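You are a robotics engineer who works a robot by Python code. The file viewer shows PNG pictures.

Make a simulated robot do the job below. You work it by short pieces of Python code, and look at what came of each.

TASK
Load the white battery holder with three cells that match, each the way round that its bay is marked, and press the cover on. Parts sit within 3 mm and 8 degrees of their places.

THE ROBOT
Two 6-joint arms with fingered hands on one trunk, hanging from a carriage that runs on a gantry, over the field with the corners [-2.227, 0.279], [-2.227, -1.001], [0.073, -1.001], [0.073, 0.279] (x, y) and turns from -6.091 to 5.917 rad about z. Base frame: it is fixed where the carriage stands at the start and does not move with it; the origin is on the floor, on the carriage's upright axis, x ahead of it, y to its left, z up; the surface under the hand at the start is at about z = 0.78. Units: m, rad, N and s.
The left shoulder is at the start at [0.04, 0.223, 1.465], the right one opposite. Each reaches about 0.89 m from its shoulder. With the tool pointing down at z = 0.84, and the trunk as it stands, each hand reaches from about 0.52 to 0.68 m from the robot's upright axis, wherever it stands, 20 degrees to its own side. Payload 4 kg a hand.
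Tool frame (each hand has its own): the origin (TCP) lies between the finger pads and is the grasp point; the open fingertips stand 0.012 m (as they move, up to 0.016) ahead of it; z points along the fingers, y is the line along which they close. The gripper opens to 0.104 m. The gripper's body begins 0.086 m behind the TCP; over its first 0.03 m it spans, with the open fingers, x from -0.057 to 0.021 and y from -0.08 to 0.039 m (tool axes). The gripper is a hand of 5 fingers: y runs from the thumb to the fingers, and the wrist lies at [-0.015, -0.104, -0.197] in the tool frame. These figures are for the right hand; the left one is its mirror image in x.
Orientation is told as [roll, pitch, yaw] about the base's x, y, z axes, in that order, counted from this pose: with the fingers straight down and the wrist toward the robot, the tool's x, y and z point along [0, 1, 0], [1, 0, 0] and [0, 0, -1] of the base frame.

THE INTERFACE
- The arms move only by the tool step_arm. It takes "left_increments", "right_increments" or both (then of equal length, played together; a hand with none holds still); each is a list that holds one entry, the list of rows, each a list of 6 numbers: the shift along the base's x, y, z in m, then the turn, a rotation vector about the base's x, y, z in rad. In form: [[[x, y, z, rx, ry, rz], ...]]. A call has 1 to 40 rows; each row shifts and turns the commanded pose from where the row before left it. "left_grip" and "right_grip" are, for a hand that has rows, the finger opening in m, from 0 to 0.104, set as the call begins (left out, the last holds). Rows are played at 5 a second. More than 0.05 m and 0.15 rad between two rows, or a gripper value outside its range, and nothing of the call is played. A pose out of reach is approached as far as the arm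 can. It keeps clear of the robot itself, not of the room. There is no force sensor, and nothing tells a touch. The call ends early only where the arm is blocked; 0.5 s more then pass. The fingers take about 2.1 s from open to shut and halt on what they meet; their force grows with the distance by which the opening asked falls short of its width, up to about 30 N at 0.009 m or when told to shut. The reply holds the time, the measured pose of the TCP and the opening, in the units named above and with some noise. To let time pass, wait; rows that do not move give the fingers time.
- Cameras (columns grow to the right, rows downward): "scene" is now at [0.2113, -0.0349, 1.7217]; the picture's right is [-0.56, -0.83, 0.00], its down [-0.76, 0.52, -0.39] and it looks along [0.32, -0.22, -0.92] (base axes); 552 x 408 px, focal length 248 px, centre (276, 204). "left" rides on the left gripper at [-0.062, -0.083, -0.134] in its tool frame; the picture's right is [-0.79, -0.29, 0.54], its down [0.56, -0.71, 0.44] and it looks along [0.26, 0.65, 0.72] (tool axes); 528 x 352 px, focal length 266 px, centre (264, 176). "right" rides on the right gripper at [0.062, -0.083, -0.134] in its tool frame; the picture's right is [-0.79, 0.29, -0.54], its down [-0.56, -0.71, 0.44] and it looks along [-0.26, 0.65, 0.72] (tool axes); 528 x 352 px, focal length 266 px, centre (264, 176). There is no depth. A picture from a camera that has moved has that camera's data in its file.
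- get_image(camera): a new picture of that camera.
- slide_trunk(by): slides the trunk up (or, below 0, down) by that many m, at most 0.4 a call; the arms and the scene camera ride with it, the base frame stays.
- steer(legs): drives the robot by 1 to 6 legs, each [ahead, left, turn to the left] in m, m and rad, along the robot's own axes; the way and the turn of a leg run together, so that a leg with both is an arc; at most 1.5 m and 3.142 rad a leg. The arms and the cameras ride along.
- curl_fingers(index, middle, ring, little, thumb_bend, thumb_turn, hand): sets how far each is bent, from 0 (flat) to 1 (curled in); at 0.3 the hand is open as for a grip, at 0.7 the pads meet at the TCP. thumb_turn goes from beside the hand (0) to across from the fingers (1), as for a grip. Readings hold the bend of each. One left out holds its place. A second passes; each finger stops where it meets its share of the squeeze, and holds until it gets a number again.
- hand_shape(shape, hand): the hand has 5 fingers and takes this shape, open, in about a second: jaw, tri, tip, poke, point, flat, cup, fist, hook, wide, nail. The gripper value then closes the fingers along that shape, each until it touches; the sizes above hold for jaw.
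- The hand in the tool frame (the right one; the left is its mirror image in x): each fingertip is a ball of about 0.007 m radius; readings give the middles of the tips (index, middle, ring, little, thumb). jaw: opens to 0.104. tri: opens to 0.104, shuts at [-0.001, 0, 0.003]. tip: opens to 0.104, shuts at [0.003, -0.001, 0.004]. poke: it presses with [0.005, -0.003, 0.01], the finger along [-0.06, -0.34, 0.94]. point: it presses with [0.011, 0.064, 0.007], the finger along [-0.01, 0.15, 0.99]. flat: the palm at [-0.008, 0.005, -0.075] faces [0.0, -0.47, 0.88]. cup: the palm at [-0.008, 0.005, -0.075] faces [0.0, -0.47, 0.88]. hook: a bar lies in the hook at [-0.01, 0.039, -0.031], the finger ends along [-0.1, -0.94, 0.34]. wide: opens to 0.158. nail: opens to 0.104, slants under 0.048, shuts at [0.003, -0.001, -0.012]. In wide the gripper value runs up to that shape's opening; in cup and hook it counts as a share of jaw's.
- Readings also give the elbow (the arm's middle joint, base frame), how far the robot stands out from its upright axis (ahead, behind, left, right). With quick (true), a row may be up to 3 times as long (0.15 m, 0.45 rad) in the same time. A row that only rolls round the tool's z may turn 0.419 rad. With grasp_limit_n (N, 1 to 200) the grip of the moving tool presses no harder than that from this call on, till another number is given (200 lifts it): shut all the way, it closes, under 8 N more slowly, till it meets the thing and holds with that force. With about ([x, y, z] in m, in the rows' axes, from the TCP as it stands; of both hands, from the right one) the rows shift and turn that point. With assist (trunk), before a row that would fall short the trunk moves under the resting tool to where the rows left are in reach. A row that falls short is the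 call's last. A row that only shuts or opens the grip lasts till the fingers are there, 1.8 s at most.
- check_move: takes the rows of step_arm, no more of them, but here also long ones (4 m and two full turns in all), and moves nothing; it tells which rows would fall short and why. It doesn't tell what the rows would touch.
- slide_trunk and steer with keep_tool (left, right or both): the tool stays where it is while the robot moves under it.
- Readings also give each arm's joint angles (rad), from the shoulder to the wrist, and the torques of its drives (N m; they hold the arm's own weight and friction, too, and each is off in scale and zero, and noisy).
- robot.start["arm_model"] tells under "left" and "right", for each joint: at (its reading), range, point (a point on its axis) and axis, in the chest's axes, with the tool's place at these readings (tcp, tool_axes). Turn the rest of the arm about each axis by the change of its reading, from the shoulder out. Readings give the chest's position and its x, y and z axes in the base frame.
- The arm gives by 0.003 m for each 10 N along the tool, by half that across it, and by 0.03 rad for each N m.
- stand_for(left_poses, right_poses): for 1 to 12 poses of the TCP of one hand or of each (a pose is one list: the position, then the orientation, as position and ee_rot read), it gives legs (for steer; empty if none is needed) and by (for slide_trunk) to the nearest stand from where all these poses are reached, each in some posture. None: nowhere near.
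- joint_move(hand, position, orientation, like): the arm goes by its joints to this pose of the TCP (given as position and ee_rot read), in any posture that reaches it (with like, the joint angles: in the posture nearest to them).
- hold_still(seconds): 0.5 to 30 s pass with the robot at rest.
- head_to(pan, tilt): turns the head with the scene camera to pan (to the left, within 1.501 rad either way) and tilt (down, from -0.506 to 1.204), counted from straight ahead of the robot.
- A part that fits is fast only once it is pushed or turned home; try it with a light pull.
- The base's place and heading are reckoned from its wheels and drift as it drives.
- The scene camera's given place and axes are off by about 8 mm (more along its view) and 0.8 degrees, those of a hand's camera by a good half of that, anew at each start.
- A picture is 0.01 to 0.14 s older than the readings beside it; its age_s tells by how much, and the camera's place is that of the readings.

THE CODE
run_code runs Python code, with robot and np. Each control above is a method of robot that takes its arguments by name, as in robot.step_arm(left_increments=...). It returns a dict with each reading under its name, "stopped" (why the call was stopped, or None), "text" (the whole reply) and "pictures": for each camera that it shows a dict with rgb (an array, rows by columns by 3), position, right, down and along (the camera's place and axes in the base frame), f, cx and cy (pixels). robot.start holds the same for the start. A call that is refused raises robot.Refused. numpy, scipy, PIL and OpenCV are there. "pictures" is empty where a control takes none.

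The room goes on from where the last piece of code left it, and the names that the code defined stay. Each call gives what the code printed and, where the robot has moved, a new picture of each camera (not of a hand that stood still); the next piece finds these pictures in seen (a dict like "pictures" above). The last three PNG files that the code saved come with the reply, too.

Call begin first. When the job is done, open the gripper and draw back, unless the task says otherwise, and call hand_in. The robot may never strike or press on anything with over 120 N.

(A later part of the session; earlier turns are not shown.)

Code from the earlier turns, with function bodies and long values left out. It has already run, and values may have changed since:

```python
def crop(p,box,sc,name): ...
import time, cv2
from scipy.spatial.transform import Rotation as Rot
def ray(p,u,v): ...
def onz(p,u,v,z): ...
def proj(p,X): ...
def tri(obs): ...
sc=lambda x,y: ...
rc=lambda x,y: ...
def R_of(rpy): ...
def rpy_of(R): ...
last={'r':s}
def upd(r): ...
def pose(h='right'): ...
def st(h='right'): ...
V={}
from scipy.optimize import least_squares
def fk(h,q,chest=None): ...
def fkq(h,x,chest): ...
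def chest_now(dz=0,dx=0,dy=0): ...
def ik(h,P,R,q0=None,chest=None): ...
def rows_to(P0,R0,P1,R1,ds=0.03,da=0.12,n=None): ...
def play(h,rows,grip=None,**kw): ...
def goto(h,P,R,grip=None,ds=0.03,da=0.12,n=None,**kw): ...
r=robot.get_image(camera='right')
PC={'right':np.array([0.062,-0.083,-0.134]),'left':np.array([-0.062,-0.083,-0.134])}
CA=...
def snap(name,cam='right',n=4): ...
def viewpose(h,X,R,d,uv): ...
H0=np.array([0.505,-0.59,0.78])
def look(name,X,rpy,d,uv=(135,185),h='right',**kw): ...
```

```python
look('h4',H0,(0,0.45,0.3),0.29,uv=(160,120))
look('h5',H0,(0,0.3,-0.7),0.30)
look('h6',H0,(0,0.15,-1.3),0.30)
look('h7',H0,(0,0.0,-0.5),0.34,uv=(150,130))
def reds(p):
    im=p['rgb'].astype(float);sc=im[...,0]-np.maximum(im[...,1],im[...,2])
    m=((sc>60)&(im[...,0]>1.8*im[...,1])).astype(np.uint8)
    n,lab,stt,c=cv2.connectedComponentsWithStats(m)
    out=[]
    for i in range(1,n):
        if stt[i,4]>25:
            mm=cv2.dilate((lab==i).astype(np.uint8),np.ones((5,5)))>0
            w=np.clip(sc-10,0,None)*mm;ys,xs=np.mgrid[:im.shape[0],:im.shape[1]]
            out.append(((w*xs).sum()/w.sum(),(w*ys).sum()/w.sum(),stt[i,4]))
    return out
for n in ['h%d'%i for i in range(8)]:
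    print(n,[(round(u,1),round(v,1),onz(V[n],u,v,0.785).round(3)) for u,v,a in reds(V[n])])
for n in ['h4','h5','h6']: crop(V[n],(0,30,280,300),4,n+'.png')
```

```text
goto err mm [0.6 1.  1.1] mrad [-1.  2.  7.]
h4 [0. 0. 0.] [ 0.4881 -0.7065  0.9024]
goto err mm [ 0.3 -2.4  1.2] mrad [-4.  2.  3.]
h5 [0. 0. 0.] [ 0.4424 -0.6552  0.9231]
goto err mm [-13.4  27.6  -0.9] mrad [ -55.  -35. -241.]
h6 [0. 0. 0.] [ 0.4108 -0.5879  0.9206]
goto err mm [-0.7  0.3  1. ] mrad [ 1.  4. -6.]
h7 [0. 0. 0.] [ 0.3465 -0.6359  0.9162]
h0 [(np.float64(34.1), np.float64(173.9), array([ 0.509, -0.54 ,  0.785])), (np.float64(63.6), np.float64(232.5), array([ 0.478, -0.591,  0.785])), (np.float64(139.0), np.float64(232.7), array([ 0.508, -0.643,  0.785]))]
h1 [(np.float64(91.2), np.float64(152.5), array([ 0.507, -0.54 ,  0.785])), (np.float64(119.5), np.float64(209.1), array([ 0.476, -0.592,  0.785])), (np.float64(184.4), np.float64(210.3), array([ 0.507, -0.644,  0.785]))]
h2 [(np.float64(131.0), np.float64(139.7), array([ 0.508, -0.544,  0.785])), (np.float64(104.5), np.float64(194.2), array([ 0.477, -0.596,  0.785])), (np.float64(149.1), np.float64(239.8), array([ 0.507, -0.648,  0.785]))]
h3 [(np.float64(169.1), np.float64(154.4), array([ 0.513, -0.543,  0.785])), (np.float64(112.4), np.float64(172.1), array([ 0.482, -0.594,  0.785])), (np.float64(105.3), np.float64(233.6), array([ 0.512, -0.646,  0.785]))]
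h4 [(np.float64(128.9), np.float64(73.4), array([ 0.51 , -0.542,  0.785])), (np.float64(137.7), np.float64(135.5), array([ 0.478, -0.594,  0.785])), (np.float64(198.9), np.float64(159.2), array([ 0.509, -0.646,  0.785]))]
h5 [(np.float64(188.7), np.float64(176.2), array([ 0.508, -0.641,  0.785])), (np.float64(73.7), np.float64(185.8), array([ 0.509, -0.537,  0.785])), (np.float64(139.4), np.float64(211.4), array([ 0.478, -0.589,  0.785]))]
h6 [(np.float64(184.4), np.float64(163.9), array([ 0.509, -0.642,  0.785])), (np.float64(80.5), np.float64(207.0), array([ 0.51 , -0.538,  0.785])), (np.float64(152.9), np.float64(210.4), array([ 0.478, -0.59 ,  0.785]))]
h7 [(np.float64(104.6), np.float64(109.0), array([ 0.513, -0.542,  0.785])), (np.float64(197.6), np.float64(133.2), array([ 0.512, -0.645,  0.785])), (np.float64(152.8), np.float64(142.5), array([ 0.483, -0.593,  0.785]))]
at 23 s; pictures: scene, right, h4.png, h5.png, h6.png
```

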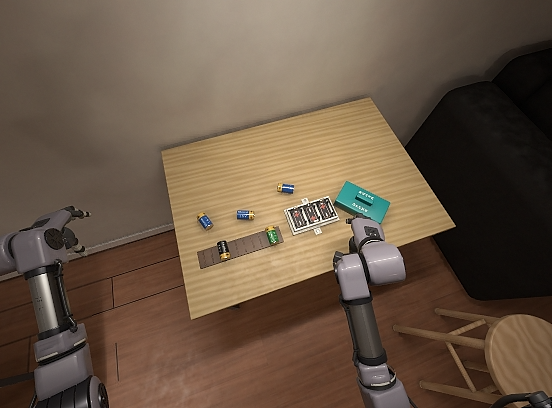

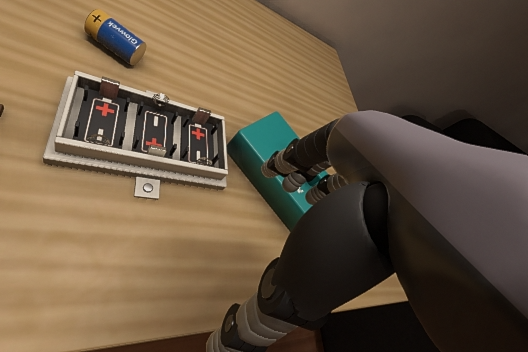

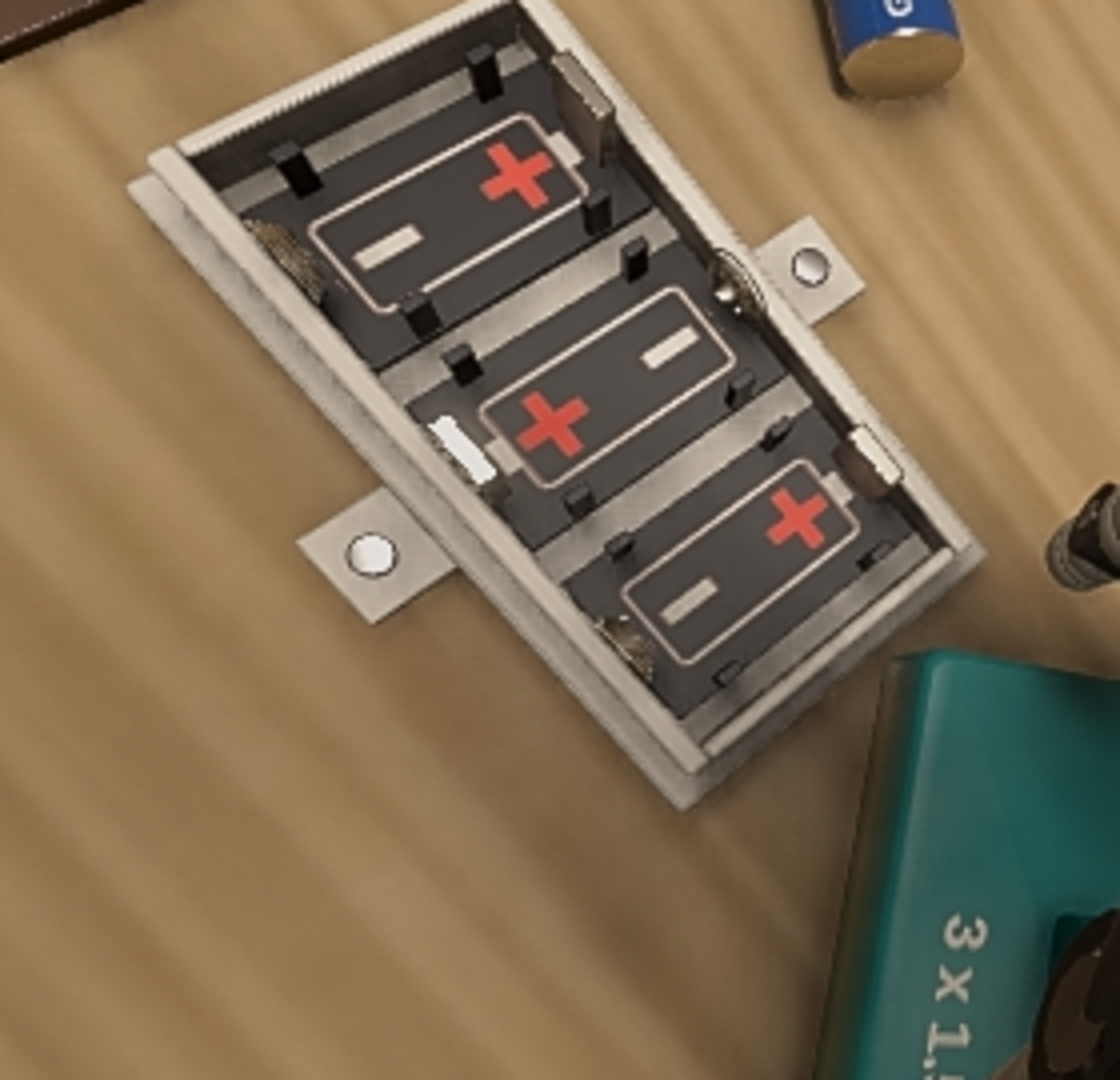

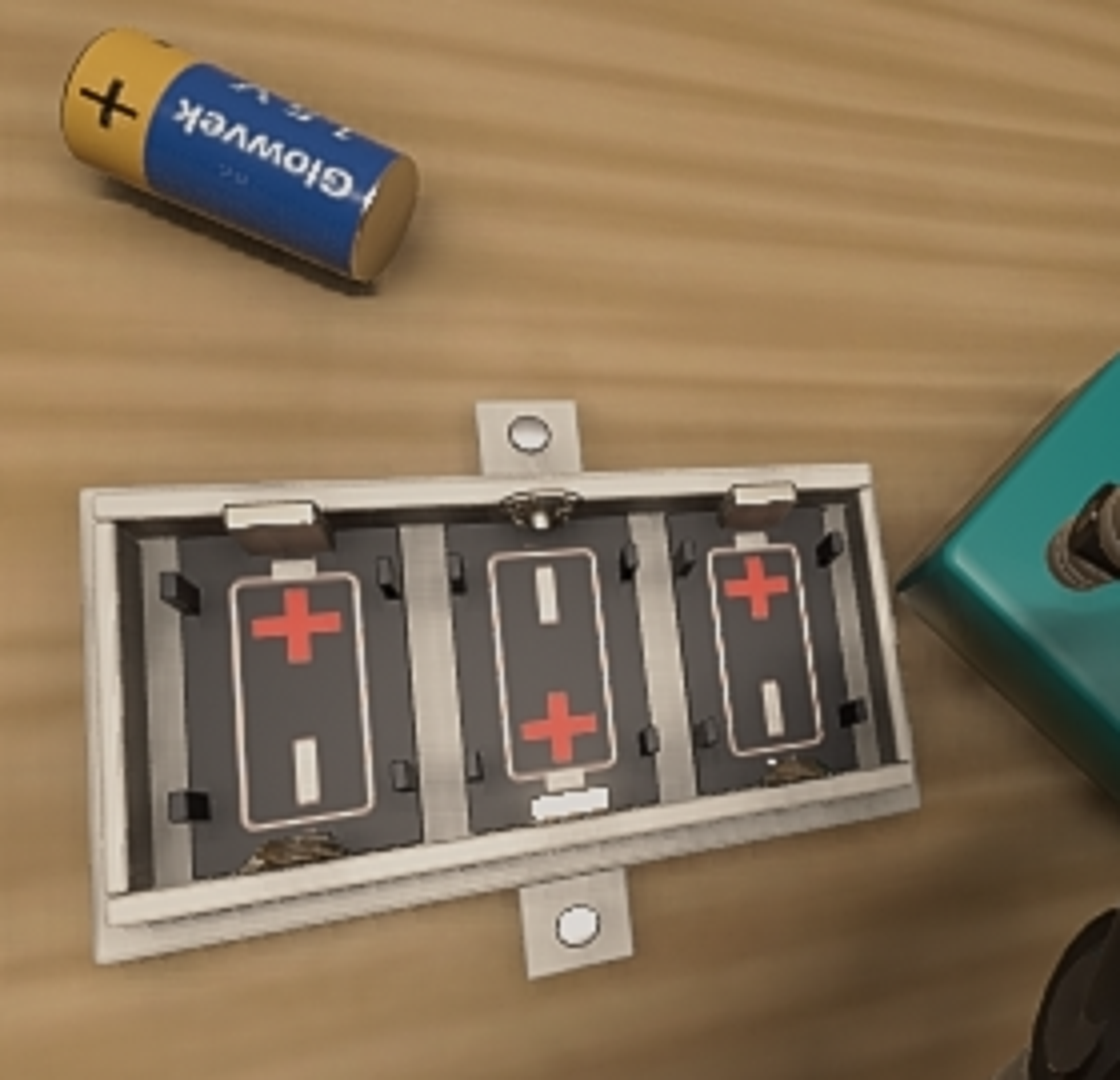

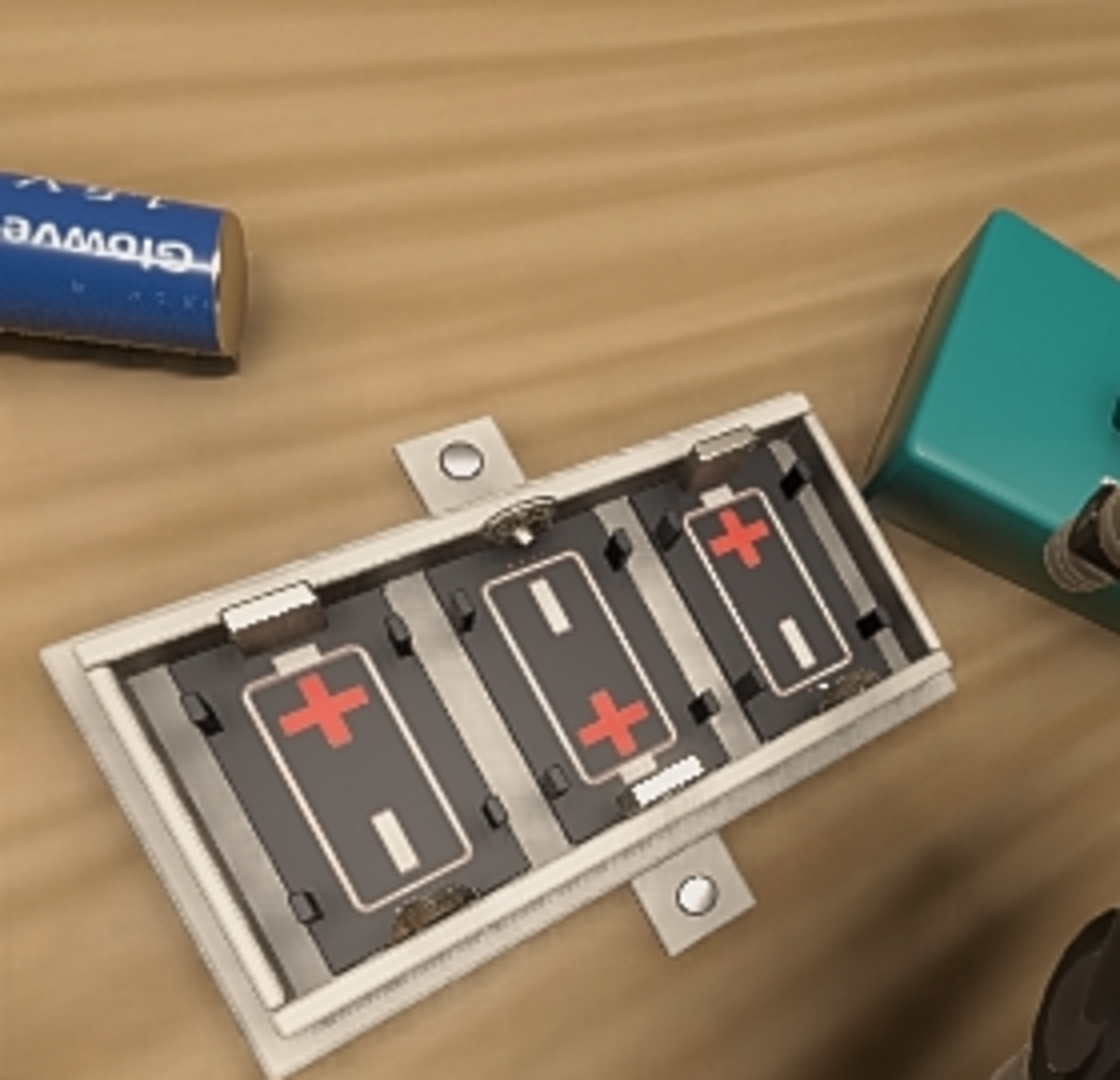

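```python
def rect(p,c,z,half=(0.012,0.012),res=0.0002,yaw=0):
    # rows: -x, cols: -y (as seen from above, robot at bottom)
    a=np.arange(-half[0],half[0]+1e-9,res)[::-1];b=np.arange(-half[1],half[1]+1e-9,res)[::-1]
    A,B=np.meshgrid(a,b,indexing='ij')
    cs,sn=np.cos(yaw),np.sin(yaw)
    X=np.stack([c[0]+cs*A-sn*B,c[1]+sn*A+cs*B,np.full_like(A,z)],-1)
    uv=proj(p,X).astype(np.float32)
    return cv2.remap(p['rgb'],uv[...,0],uv[...,1],cv2.INTER_CUBIC).astype(float),X
def blob(p,c,z,kind):
    for it in range(2):
        if kind=='red':
            im,X=rect(p,c,z,(0.012,0.012));sc=im[...,0]-im[...,1];th=0.5*(np.percentile(sc,95)+np.median(sc))
        elif kind=='dash':
            im,X=rect(p,c,z,(0.0105,0.007));sc=im.mean(-1);th=0.5*(np.percentile(sc,95)+np.median(sc))
        m=(sc>th).astype(np.uint8);n,lab,stt,cc=cv2.connectedComponentsWithStats(m)
        ctr=np.array(sc.shape[::-1])/2
        cand=[i for i in range(1,n) if stt[i,4]>300]
        if not cand: return None
        i=min(cand,key=lambda i:np.linalg.norm(cc[i]-ctr))
        c=X[lab==i].mean(0)
    return proj(p,c),c,stt[i,4]*0.04
obs=[]
names=['h%d'%i for i in range(8)]
for n in names:
    p=V[n];cs=sorted([onz(p,u,v,0.785) for u,v,a in reds(p)],key=lambda c:-c[1])
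    line=n
    for j,c in enumerate(cs):
        b=blob(p,c,0.785,'red');obs.append((n,j,b[0],b[2]));line+=' R%.0f'%b[2]
        d=blob(p,b[1]+np.array([-0.031 if j!=1 else 0.031,0,0]),0.785,'dash')
        if d is not None: obs.append((n,3+j,d[0],d[2]));line+=' D%.0f(%.1f,%.1f)'%(d[2],*(1000*(d[1]-b[1]))[:2])
    print(line)
```

```text
h0 R116 D27(-29.7,0.0) R113 D57(33.3,-0.2) R113 D53(-33.1,0.2)
h1 R116 D55(-33.4,0.2) R114 D55(33.4,-0.2) R115 D55(-33.2,0.2)
h2 R113 D54(-33.2,0.3) R111 D54(33.3,-0.2) R112 D54(-33.3,0.2)
h3 R120 D58(-33.3,0.3) R116 D57(33.4,-0.3) R112 D55(-33.3,0.3)
h4 R118 D56(-33.5,0.3) R113 D57(33.5,-0.3) R116 D56(-33.4,0.3)
h5 R113 D54(-33.4,0.3) R114 D55(33.4,-0.2) R117 D55(-33.2,0.2)
h6 R115 D55(-33.6,0.3) R118 D57(33.6,-0.2) R121 D60(-33.6,0.3)
h7 R121 D27(-29.5,0.2) R87 D57(31.0,-1.0) R124 D46(-31.9,0.1)
at 23 s; pictures: none, as the robot has not moved
```

```python
good=[o for o in obs if (o[1]<3 and o[3]>105) or (o[1]>=3 and o[3]>50 and not(o[0]=='h7' and o[1]==4))]
def corr(p,x):
    # x: 3 translation (camera axes), 3 rotvec (camera axes)
    M=np.array([p['right'],p['down'],p['along']]).T
    U,_,Wt=np.linalg.svd(M);M=U@Wt
    M2=M@Rot.from_rotvec(x[3:6]).as_matrix()
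    q=dict(p);q['position']=np.array(p['position'])+M@x[:3];q['right'],q['down'],q['along']=M2.T
    return q
def res(x,pr=False):
    cx=x[:6];X=x[6:24].reshape(6,3);pv=x[24:].reshape(-1,6);out=[]
    cams={n:corr(V[n],cx+pv[i]) for i,n in enumerate(names)}
    for n,j,uv,a in good: out+=list((proj(cams[n],X[j])-uv)/0.15)
    out+=list(cx[:3]/0.005)+list(cx[3:]/0.009)+list((pv[:,:3]/0.0004).ravel())+list((pv[:,3:]/0.001).ravel())
    out+=list((X[:,2]-X[:,2].mean())/0.0001)
    return np.array(out)
X0=np.array([[.51,-.54,.785],[.478,-.592,.785],[.509,-.644,.785],[.477,-.54,.785],[.51,-.592,.785],[.476,-.644,.785]])
o=least_squares(res,np.r_[np.zeros(6),X0.ravel(),np.zeros(6*len(names))],x_scale=0.001)
cov=np.linalg.inv(o.jac.T@o.jac);sd=np.sqrt(np.diag(cov))
print(o.cost*2,len(o.fun)-len(o.x));print('cam',o.x[:6]*1000,sd[:6]*1000);print(o.x[6:24].reshape(6,3),sd[6:9]*1000);print((o.x[24:].reshape(-1,6)*1000).round(2))
CX={'right':o.x[:6].copy()};PV={n:o.x[24:].reshape(-1,6)[i] for i,n in enumerate(names)};HX=o.x[6:24].reshape(6,3)
```

```text
33.60008494798232 74
cam [  1.9982  -4.7015   2.1828   9.5594  -1.4852 -12.2955] [1.0319 0.8722 1.4521 3.1473 2.8982 4.0908]
[[ 0.5112 -0.5424  0.7961]
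 [ 0.4817 -0.5925  0.7961]
 [ 0.5119 -0.642   0.7961]
 [ 0.4791 -0.5426  0.7961]
 [ 0.5139 -0.5922  0.7961]
 [ 0.4799 -0.6423  0.7961]] [0.3436 0.3691 1.275 ]
[[ 0.11 -0.09  0.07  0.1   0.21  0.23]
 [ 0.16  0.02  0.12 -0.08  0.38  0.05]
 [ 0.66 -0.15 -0.01  0.41  0.94 -0.1 ]
 [-0.47  0.03 -0.09 -0.27 -0.78  0.17]
 [-0.29 -0.14 -0.15  0.36 -0.51 -0.39]
 [ 0.39  0.37 -0.26 -0.7   0.47 -0.18]
 [-0.56  0.22  0.68 -0.32 -0.55 -0.21]
 [ 0.01 -0.28 -0.36  0.63 -0.19  0.28]]
at 23 s; pictures: none, as the robot has not moved
```

```python
def lowest(h,P,R):
    tips=np.array(last['r'][h+'_fingertips'])
    W=np.array(P)+tips@R.T
    i=np.argmin(W[:,2]);return W[i]-[0,0,0.008]
cands=[((0,-0.55,0),0.28,(140,170)),((0,-0.55,0.9),0.28,(140,170)),((0,-0.4,1.57),0.28,(140,170)),((0,0.7,0.3),0.28,(110,240)),((0.5,0.3,0),0.28,(140,170)),((-0.5,0.3,0),0.28,(140,170)),((0,0.5,0.8),0.24,(130,190)),((-0.5,0.6,1.2),0.28,(130,190)),((0.4,0.6,1.2),0.28,(130,190))]
H0=np.array([0.4965,-0.5923,0.796])
for rpy,d,uv in cands:
    R=R_of(rpy);P,dd=viewpose('right',H0,R,d,uv)
    q,e,m=ik('right',P,R);print(rpy,P,dd,round(e,4),round(m,2),lowest('right',P,R),'wrist',(P+R@[-.015,-.104,-.197]).round(3))
```

```text
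(0, -0.55, 0) [ 0.395  -0.685   0.8628] [ 0.8655  0.1098 -0.4917] 0.0 0.66 [ 0.3462 -0.6852  0.8226] wrist [ 0.203 -0.7    0.976]
(0, -0.55, 0.9) [ 0.506  -0.7295  0.8628] [ 0.452   0.7462 -0.4917] 0.0 0.84 [ 0.4759 -0.7678  0.8226] wrist [ 0.399 -0.889  0.976]
(0, -0.4, 1.57) [ 0.5892 -0.6828  0.8773] [-0.1092  0.7824 -0.6155] 0.0415 0.33 [ 0.5893 -0.7358  0.8447] wrist [ 0.604 -0.855  1.018]
(0, 0.7, 0.3) [ 0.6097 -0.6378  0.8942] [-0.4169 -0.0732 -0.9075] 0.0133 0.15 [ 0.6533 -0.6342  0.8454] wrist [ 0.659 -0.638  1.112]
(0.5, 0.3, 0) [ 0.4626 -0.7265  0.861 ] [ 0.2489  0.5142 -0.8226] 0.0 0.72 [ 0.5155 -0.754   0.8215] wrist [ 0.412 -0.834  1.05 ]
(-0.5, 0.3, 0) [ 0.4888 -0.6209  0.946 ] [ 0.2178 -0.3215 -0.9231] 0.0 0.15 [ 0.5422 -0.6117  0.9134] wrist [ 0.443 -0.54   1.149]
(0, 0.5, 0.8) [ 0.5752 -0.6336  0.8772] [-0.1178  0.018  -0.9943] 0.0 0.42 [ 0.6167 -0.6044  0.8378] wrist [ 0.588 -0.642  1.1  ]
(-0.5, 0.6, 1.2) [ 0.5362 -0.5479  0.9368] [ 0.2776 -0.2492 -0.9293] 0.0 0.05 [ 0.5435 -0.5038  0.8895] wrist [ 0.466 -0.504  1.144]
(0.4, 0.6, 1.2) [ 0.6219 -0.625   0.8772] [-0.4506  0.0611 -0.8922] 0.0526 0.19 [ 0.6643 -0.5955  0.8257] wrist [ 0.711 -0.645  1.081]
at 23 s; pictures: none, as the robot has not moved
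```

```python
def C(n):
    p=V[n];return corr(p,CX[p['cam']]+PV.get(n,0)) if p['cam'] in CX else p
K0=np.array([0.47,-0.775,0.83])
goto('right',[0.40,-0.72,0.97],R_of([0,0.1,-0.3]))
look('k1',K0,(0,0.1,-0.3),0.32)
look('k2',K0,(0,0.35,0.5),0.30)
look('k3',K0,(0,0.0,1.3),0.32)
for n in ['k1','k2','k3']: crop(V[n],(0,50,280,330),4,n+'.png')
```

```text
goto err mm [-1.  -1.  -2.4] mrad [ 1. -0.  8.]
goto err mm [ 1.9 -7.7  4.7] mrad [ 3. -1. -2.]
k1 [0. 0. 0.] [ 0.4036 -0.8508  0.9878]
goto err mm [ 1.   3.1 -1.3] mrad [-7. -1. -5.]
k2 [0. 0. 0.] [ 0.5144 -0.8535  0.9732]
goto err mm [-1.5 -0.3 -0.8] mrad [-1. -2. -1.]
k3 [0. 0. 0.] [ 0.5436 -0.8542  0.9829]
at 31 s; pictures: scene, right, k1.png, k2.png, k3.png
```

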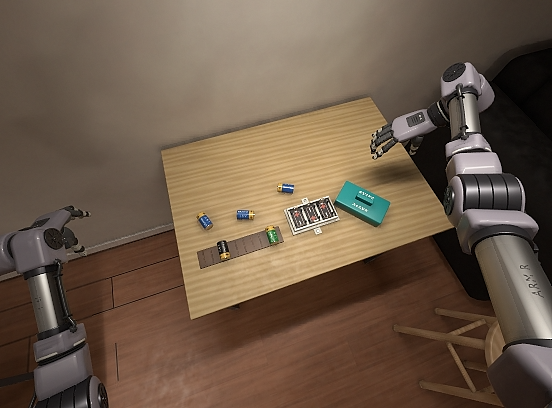

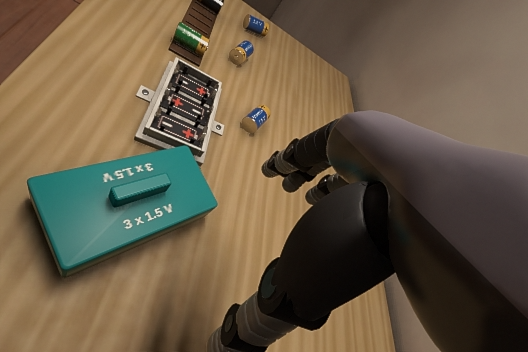

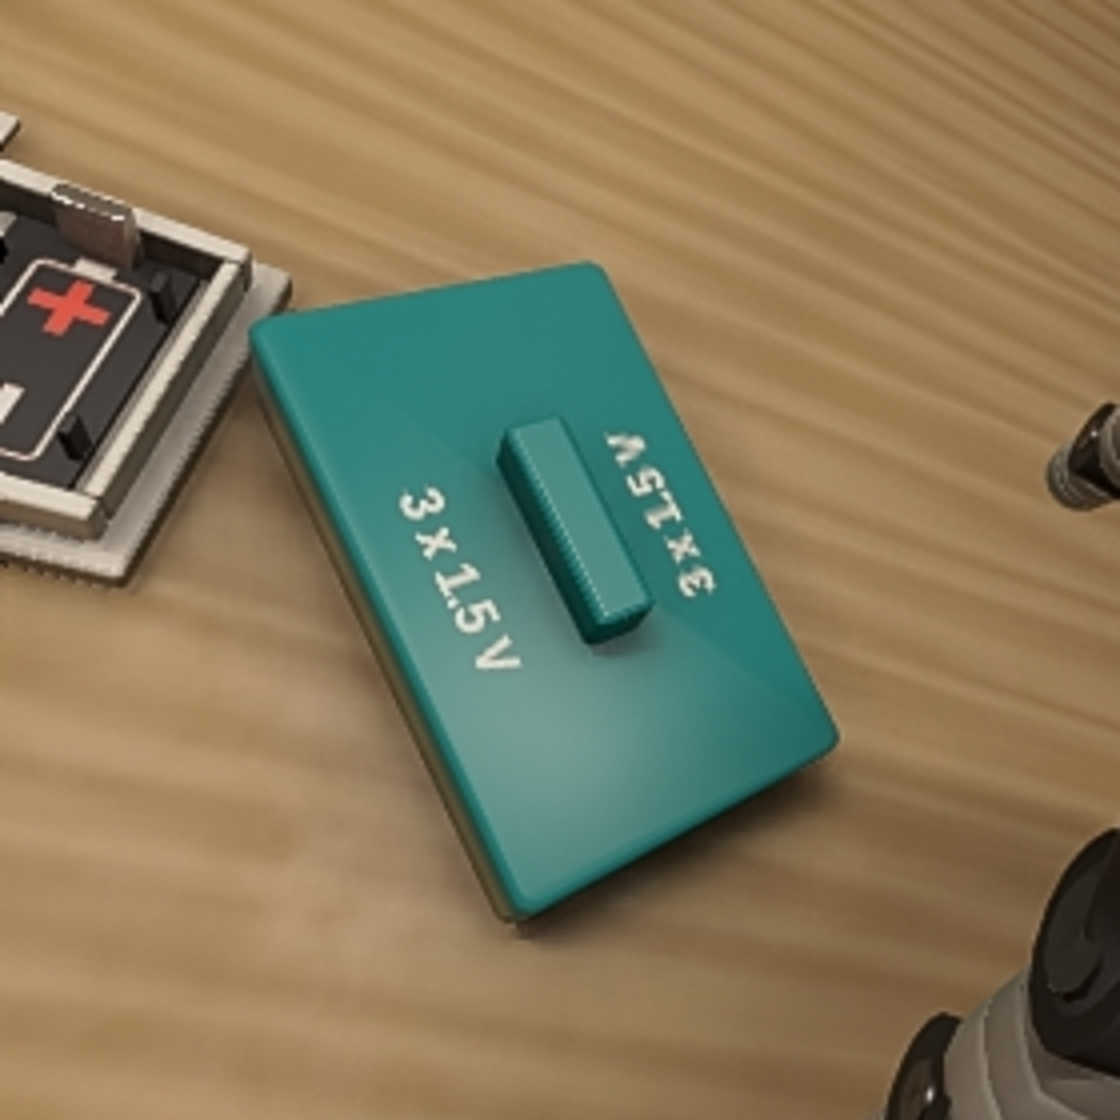

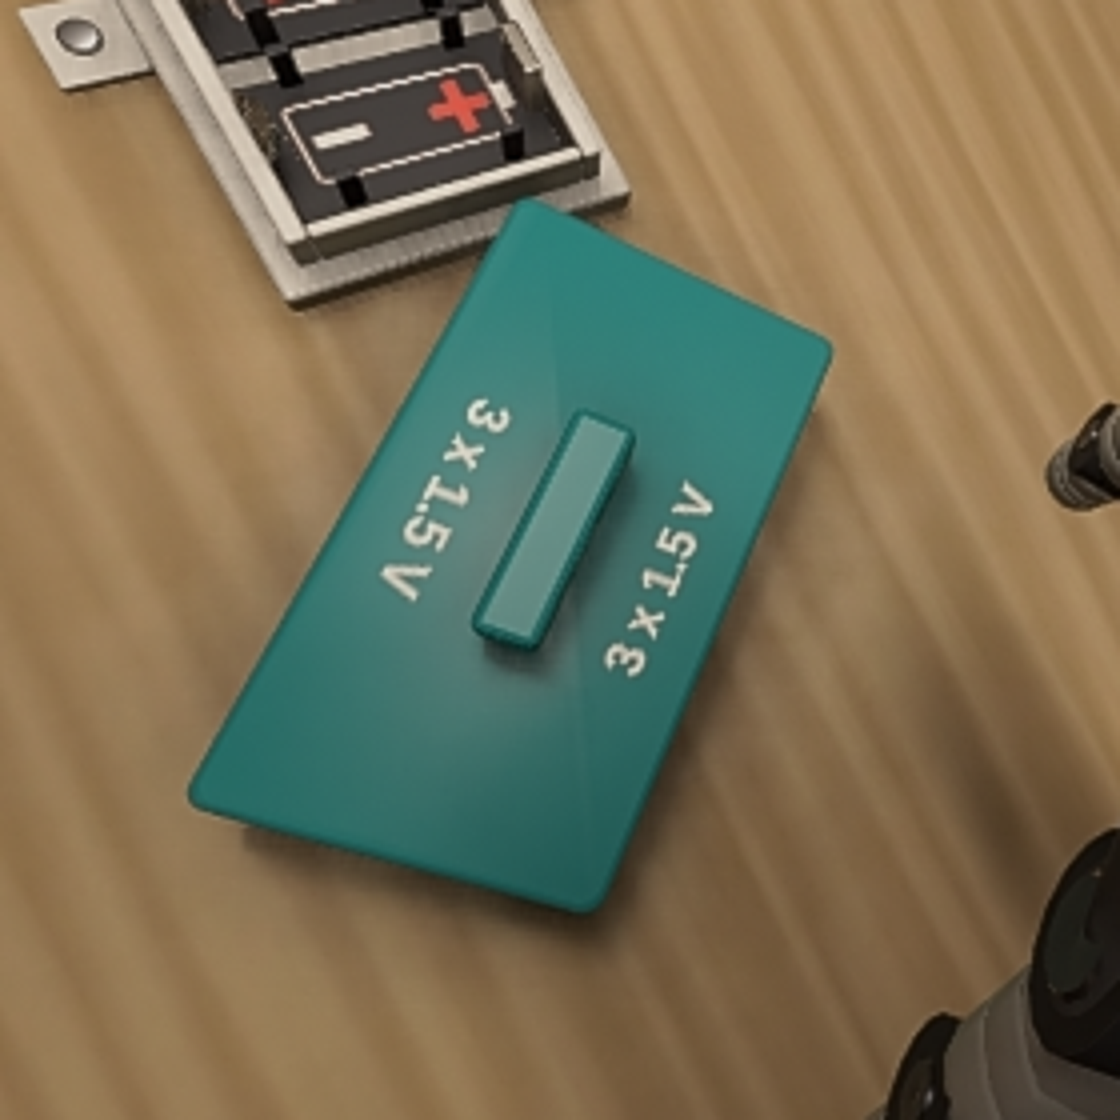

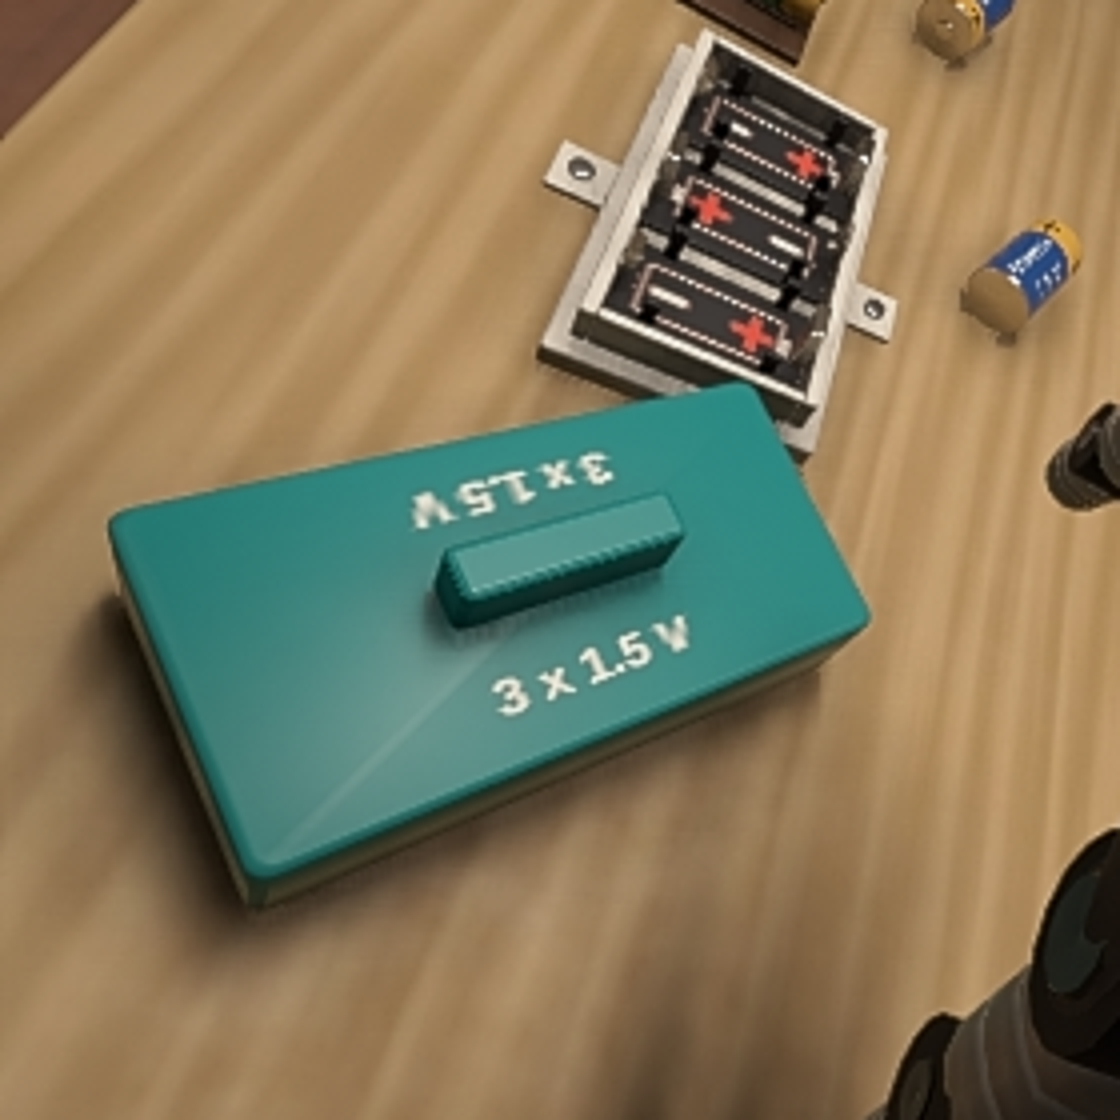

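```python
def T(pts,oy=50,ox=0,sc=4):
    return tri([(C(n),ox+x/sc-.5,oy+y/sc-.5) for n,x,y in pts])
for nm,pts in [('A',[('k1',256,325),('k2',523,200),('k3',748,385)]),('B',[('k1',595,262),('k2',830,348),('k3',868,620)]),('C',[('k1',838,742),('k2',592,908),('k3',258,872)]),('D',[('k1',522,912),('k2',192,800),('k3',113,520)]),
 ('ribA',[('k1',512,430),('k2',585,414),('k3',667,495)]),('ribB',[('k1',557,420),('k2',628,430),('k3',680,528)]),('ribC',[('k1',647,600),('k2',530,640),('k3',476,592)]),('ribD',[('k1',605,617),('k2',483,625),('k3',453,552)]),
 ('x1',[('k1',437,545),('k2',465,455),('k3',555,478)]),('x2',[('k1',682,553),('k2',645,620),('k3',557,683)]),('botC',[('k3',255,908),('k1',835,745)]),
 ('flange',[('k1',125,578),('k2',292,302),('k3',540,347)]),('flange2',[('k1',290,275),('k2',630,195),('k3',808,450)]),('wall',[('k1',97,515),('k2',285,240),('k3',578,308)])]:
    X,e=T(pts);print(nm,X,np.round(np.array(e)*1000,1))
```

```text
A [ 0.5093 -0.6874  0.8244] [1.1 0.6 0.5]
B [ 0.5679 -0.7551  0.8233] [0.2 0.4 0.2]
C [ 0.4423 -0.8626  0.8232] [1.2 0.9 0.6]
D [ 0.3833 -0.7942  0.8207] [0.7 0.8 0.5]
ribA [ 0.4939 -0.7522  0.847 ] [1.5 0.9 0.9]
ribB [ 0.5004 -0.7608  0.8478] [1.7 1.6 0.6]
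ribC [ 0.4593 -0.7967  0.8479] [1.2 0.6 0.9]
ribD [ 0.4517 -0.7886  0.8479] [0.9 1.2 0.8]
x1 [ 0.4663 -0.7454  0.8234] [1.  0.9 0.5]
x2 [ 0.4855 -0.8041  0.8232] [2.1 1.  1.1]
botC [ 0.444  -0.867   0.8093] [0. 0.]
flange [ 0.4471 -0.682   0.7912] [1.3 1.4 0.6]
flange2 [ 0.5427 -0.6816  0.7945] [0.4 1.2 0.8]
wall [ 0.4535 -0.6762  0.8132] [1.2 1.8 0.8]
at 31 s; pictures: none, as the robot has not moved
```

```python
goto('right',[0.55,-0.70,0.96],R_of([0,0.3,0.9]))
look('h8',H0,(0,0.5,0.8),0.25,uv=(130,190))
look('h9',H0,(0,0.7,0.3),0.275,uv=(110,240))
look('h10',H0,(-0.45,0.3,0),0.24,uv=(140,170))
goto('right',[0.45,-0.68,0.95],R_of([0,0,0]))
look('h11',H0,(0,-0.55,-0.15),0.30,uv=(140,170));print(lowest('right',*pose()))
for n in ['h8','h9','h11']: crop(V[n],(0,50,280,350),4,n+'.png')
```

```text
goto err mm [ 0.7 -0.4 -2.3] mrad [-1.  2.  6.]
goto err mm [-0.9  4.  -3. ] mrad [ 1. -3. -5.]
h8 [0. 0. 0.] [ 0.5764 -0.6338  0.8872]
goto err mm [10.8 -0.3  2.8] mrad [ -30.   53. -157.]
h9 [0. 0. 0.] [ 0.6077 -0.6381  0.8896]
goto err mm [ 1.9 -3.4  0.4] mrad [-1.  2. -1.]
h10 [0. 0. 0.] [ 0.4969 -0.6392  0.907 ]
goto err mm [-1.6 -0.1 -0.6] mrad [ 2. -4.  1.]
goto err mm [-5.   0.6 -7.1] mrad [ -5. -39. -11.]
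h11 [0. 0. 0.] [ 0.3648 -0.6684  0.8727]
[ 0.32   -0.662   0.8415]
at 42 s; pictures: scene, right, h8.png, h9.png, h11.png
```

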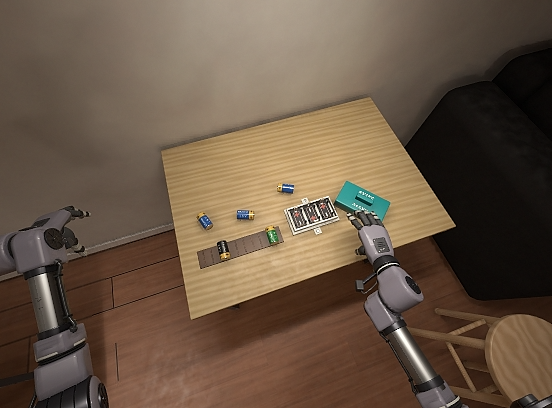

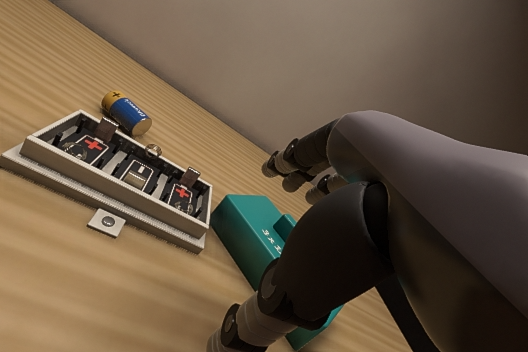

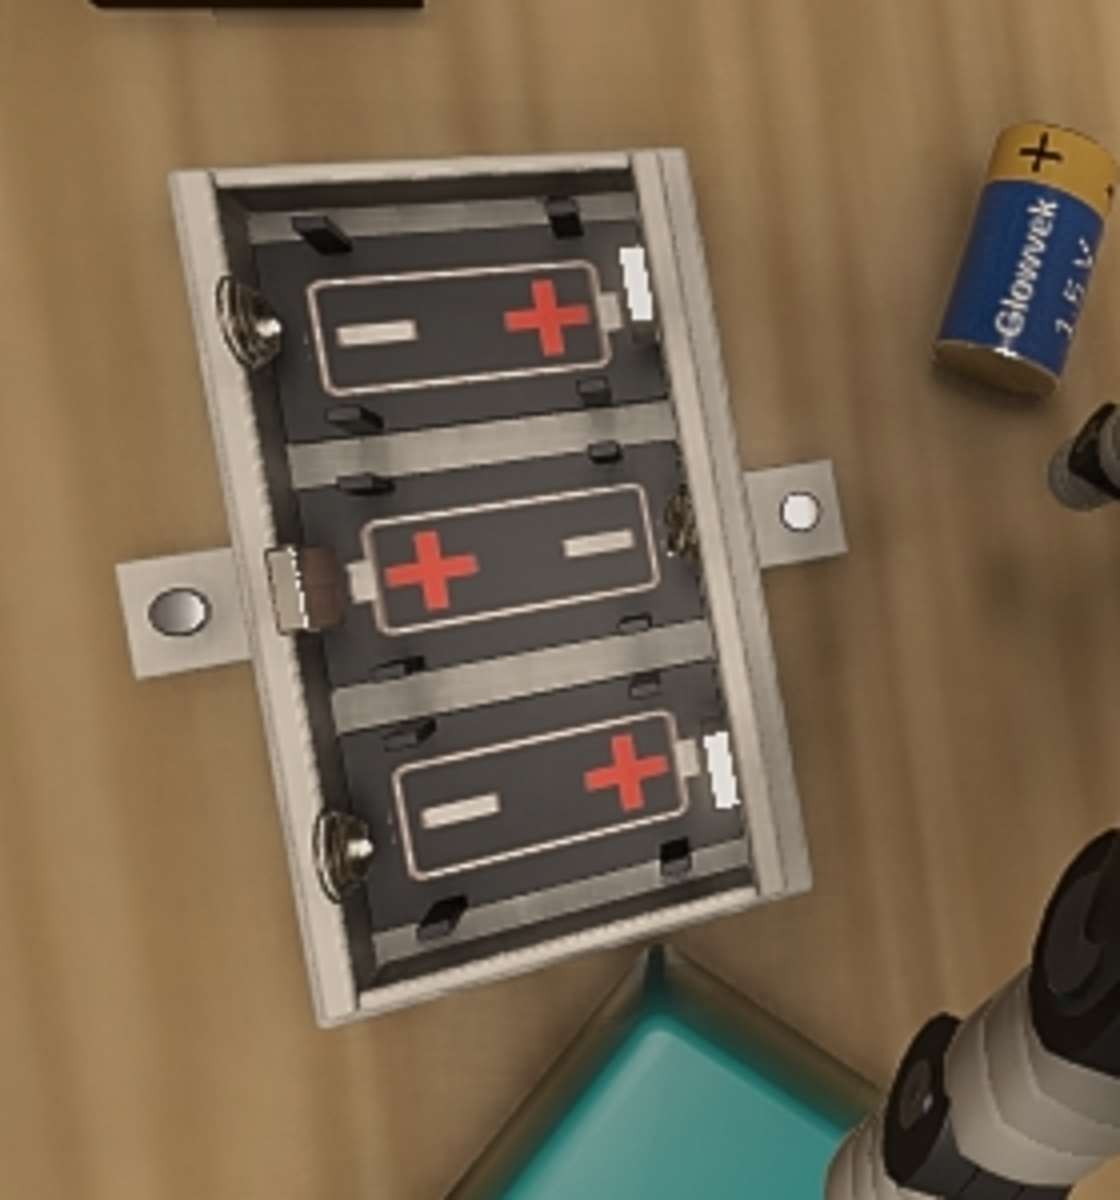

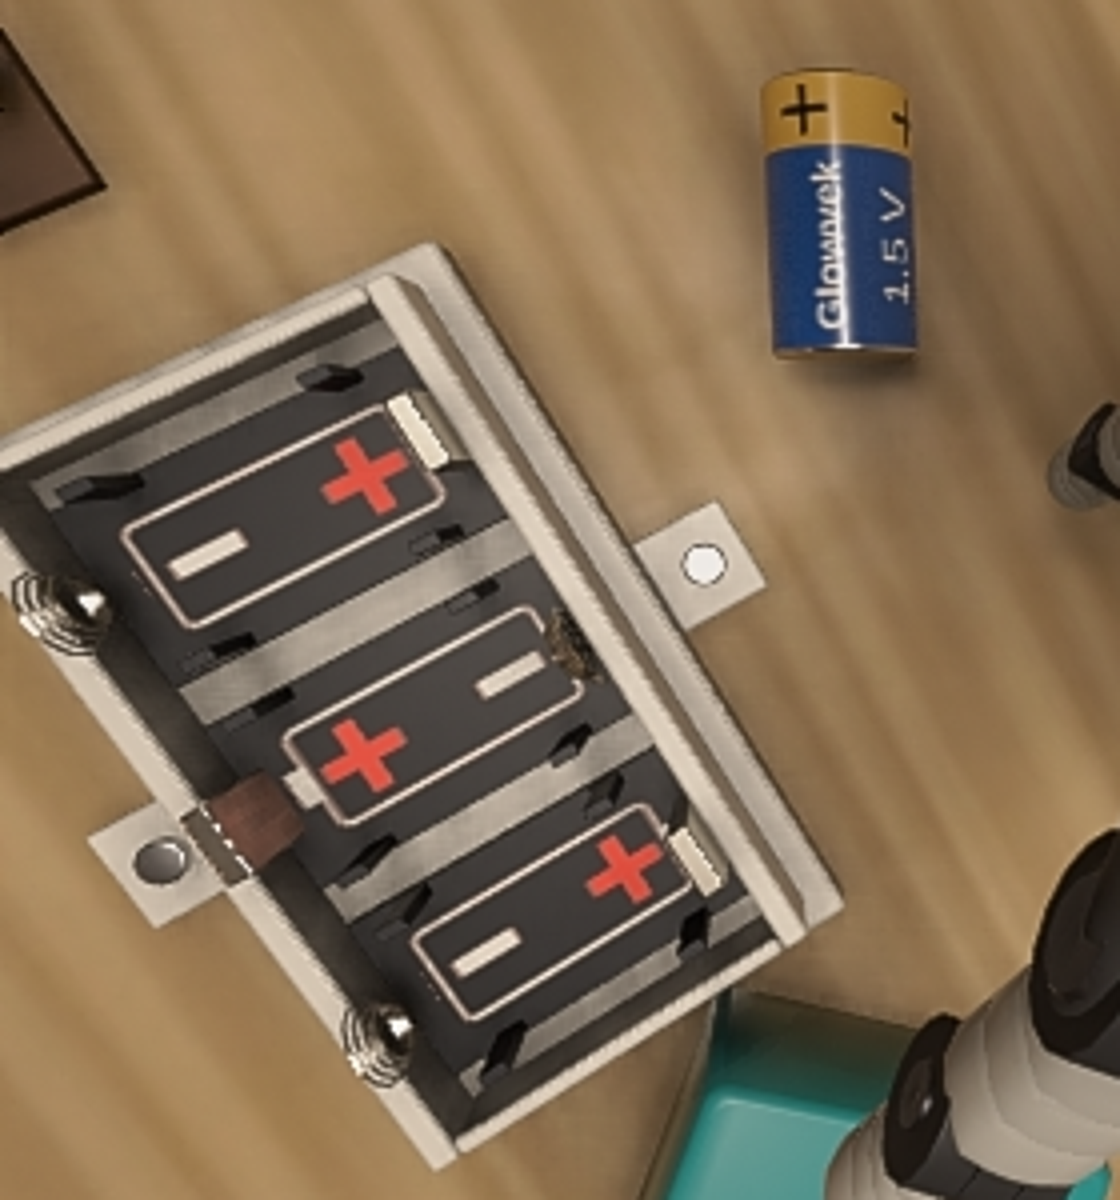

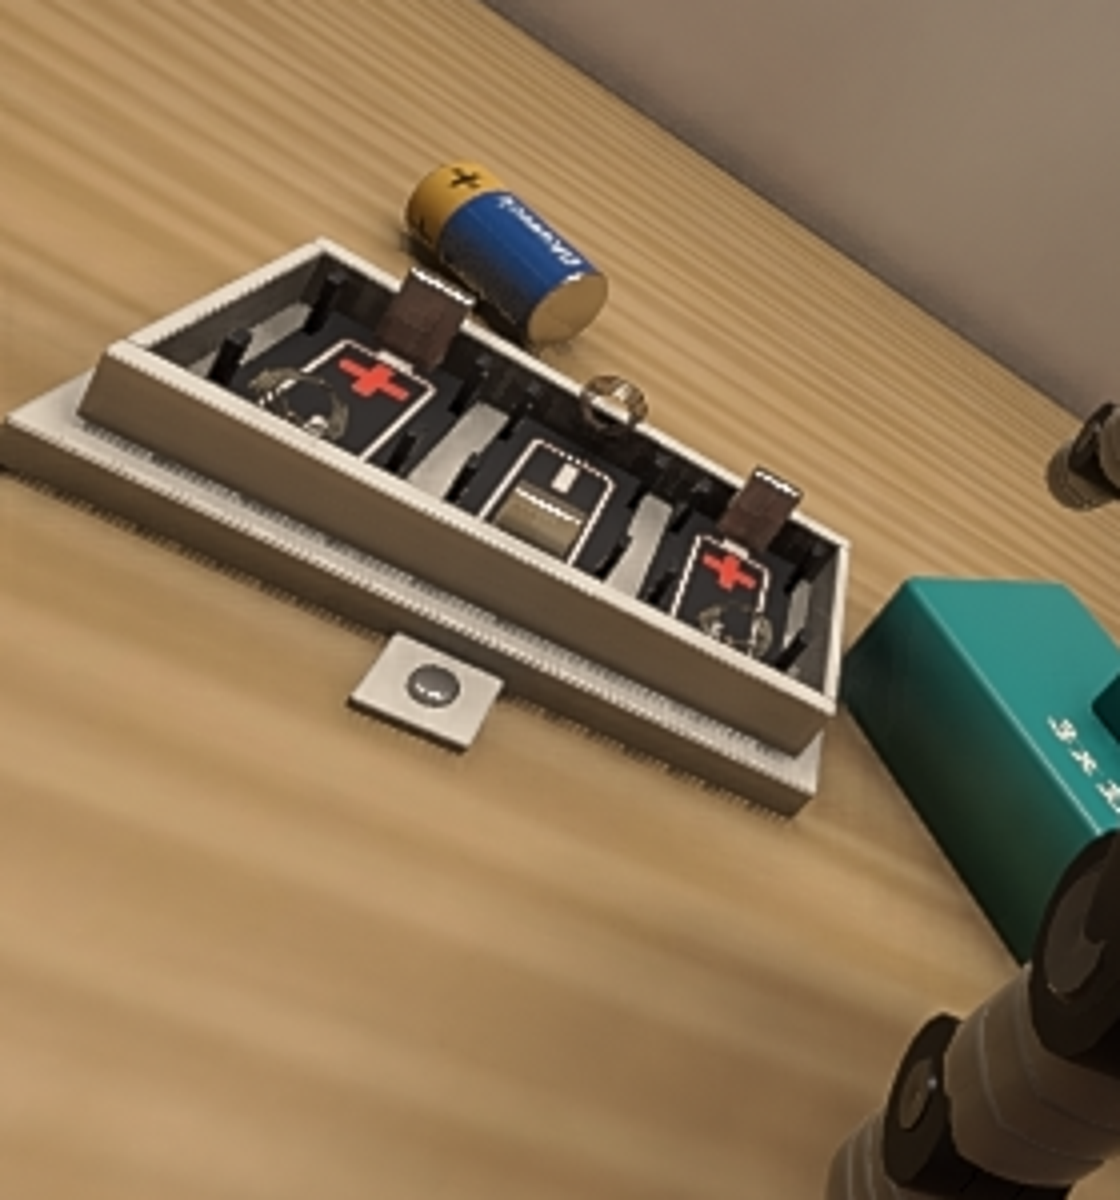

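```python
names=['h%d'%i for i in range(12)]+['k1','k2','k3']
obs=[]
for n in names:
    p=C(n);line=n
    for j in range(6):
        uv=proj(p,HX[j])
        if not(8<uv[0]<260 and 8<uv[1]<344): continue
        b=blob(p,HX[j],HX[j][2],'red' if j<3 else 'dash')
        if b is None: continue
        ok=abs(b[2]-(106 if j<3 else 51))<(9 if j<3 else 5) and np.linalg.norm(b[1]-HX[j])<0.004
        line+=' %d:%.0f%s(%.1f,%.1f)'%(j,b[2],'' if ok else '!',*(1000*(b[1]-HX[j]))[:2])
        if ok: obs.append((n,j,b[0],b[2]))
    print(line)
good=obs
o=least_squares(res,np.r_[CX['right'],HX.ravel(),np.zeros(6*len(names))],x_scale=0.001,loss='soft_l1')
cov=np.linalg.inv(o.jac.T@o.jac);sd=np.sqrt(np.diag(cov))
print(o.cost*2,len(o.fun)-len(o.x));print('cam',o.x[:6]*1000,sd[:6]*1000);print(o.x[6:24].reshape(6,3),sd[6:9]*1000);print((o.x[24:].reshape(-1,6)*1000).round(2))
CX={'right':o.x[:6].copy()};PV={n:o.x[24:].reshape(-1,6)[i] for i,n in enumerate(names)};HX=o.x[6:24].reshape(6,3)
```

```text
h0 0:109(-0.0,-0.1) 1:107(-0.0,0.0) 2:108(0.0,0.0) 4:52(-0.0,0.0) 5:51(0.0,-0.0)
h1 0:108(0.0,0.0) 1:107(-0.0,0.0) 2:108(-0.0,0.0) 3:51(0.0,0.0) 4:51(0.0,-0.0) 5:51(0.0,-0.0)
h2 0:105(-0.1,-0.0) 1:104(0.1,0.0) 2:103(-0.1,0.0) 3:50(0.0,-0.1) 4:50(-0.0,0.0) 5:50(-0.0,0.0)
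h3 0:113(-0.0,0.0) 1:109(-0.0,0.0) 2:104(0.0,-0.0) 3:54(-0.0,0.0) 4:53(0.0,0.0) 5:51(0.0,0.0)
h4 0:110(0.0,0.0) 1:105(0.1,0.0) 2:108(-0.1,-0.0) 3:51(0.0,0.0) 4:52(-0.1,-0.0) 5:51(-0.0,0.0)
h5 0:105(0.0,-0.0) 1:107(0.0,-0.0) 2:110(0.0,0.1) 3:51(-0.0,-0.0) 4:50(-0.0,0.0) 5:51(0.0,0.1)
h6 0:106(0.1,0.1) 1:110(-0.1,-0.1) 2:114(0.1,-0.1) 3:51(-0.0,0.1) 4:52(0.0,-0.1) 5:55(-0.1,-0.1)
h7 0:116!(-0.0,-0.1) 1:83!(2.0,0.8) 2:119!(-0.0,0.2) 3:26!(3.6,-0.1) 4:54(-0.1,0.0) 5:45!(1.1,0.1)
h8 0:104(0.1,-0.4) 1:102(0.3,-0.3) 2:104(0.2,-0.2) 3:50(0.3,-0.4) 4:50(0.2,-0.3) 5:51(0.2,-0.2)
h9 0:104(0.2,-1.0) 1:105(0.3,-0.8) 2:107(0.2,-0.6) 3:51(0.2,-1.0) 4:52(0.3,-0.8) 5:52(0.3,-0.6)
h10 0:103(0.3,0.4) 1:104(0.2,0.3) 2:111(-0.0,0.4) 3:50(0.4,0.3) 4:52(0.0,0.3) 5:52(-0.0,0.3)
h11 0:118!(0.2,-0.5) 1:161!(9.3,-0.9) 2:124!(0.9,-0.5) 3:97!(-3.8,-0.0) 4:54(0.3,-0.4) 5:87!(-2.9,0.0)
k1 2:114(-2.1,-1.9)
k2 1:111(-0.8,-0.8) 2:117!(-0.9,-0.7) 4:53(-0.9,-0.9) 5:54(-0.9,-0.7)
k3 0:119!(-2.1,-0.3) 1:114(-1.4,-0.0) 2:120!(-1.7,-0.1) 3:39!(1.0,-0.4) 4:58!(-2.0,-0.2) 5:56(-1.6,-0.0)
43.988109160376084 122
cam [ 2.1139 -4.313   0.65    7.4068 -0.2924 -5.6869] [0.7301 0.6817 0.9676 2.1697 2.0019 2.3359]
[[ 0.5114 -0.5423  0.7961]
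 [ 0.4814 -0.5924  0.7961]
 [ 0.5114 -0.6425  0.796 ]
 [ 0.4791 -0.5423  0.7961]
 [ 0.5137 -0.5924  0.796 ]
 [ 0.4792 -0.6425  0.7961]] [0.3326 0.3686 0.6546]
[[ 0.52  0.07  0.2  -0.16  0.9   0.07]
 [ 0.3   0.07  0.28 -0.16  0.76  0.  ]
 [ 0.85 -0.14  0.07  0.28  0.77  0.08]
 [-0.54 -0.07 -0.04 -0.21 -0.5   0.38]
 [-0.6   0.01 -0.08  0.07 -0.63 -0.38]
 [ 0.75  0.38 -0.1  -0.69  0.65 -0.05]
 [-0.36  0.19  1.21 -0.29 -0.22 -0.13]
 [-0.15 -0.2  -0.1   0.41 -0.36  0.08]
 [-0.03 -0.22 -0.11  0.28 -0.15  0.26]
 [ 0.15 -0.61 -0.47  0.24  0.04  0.46]
 [ 0.06  0.32  0.2   0.16  0.38 -0.92]
 [-0.13  0.03 -0.06 -0.06 -0.27 -0.03]
 [-0.15 -0.42 -0.21  0.69 -0.67  0.47]
 [-0.16  0.13 -0.14 -0.   -0.53 -0.34]
 [ 0.05  0.19  0.06 -0.49  0.16 -0.18]]
at 42 s; pictures: none, as the robot has not moved
```

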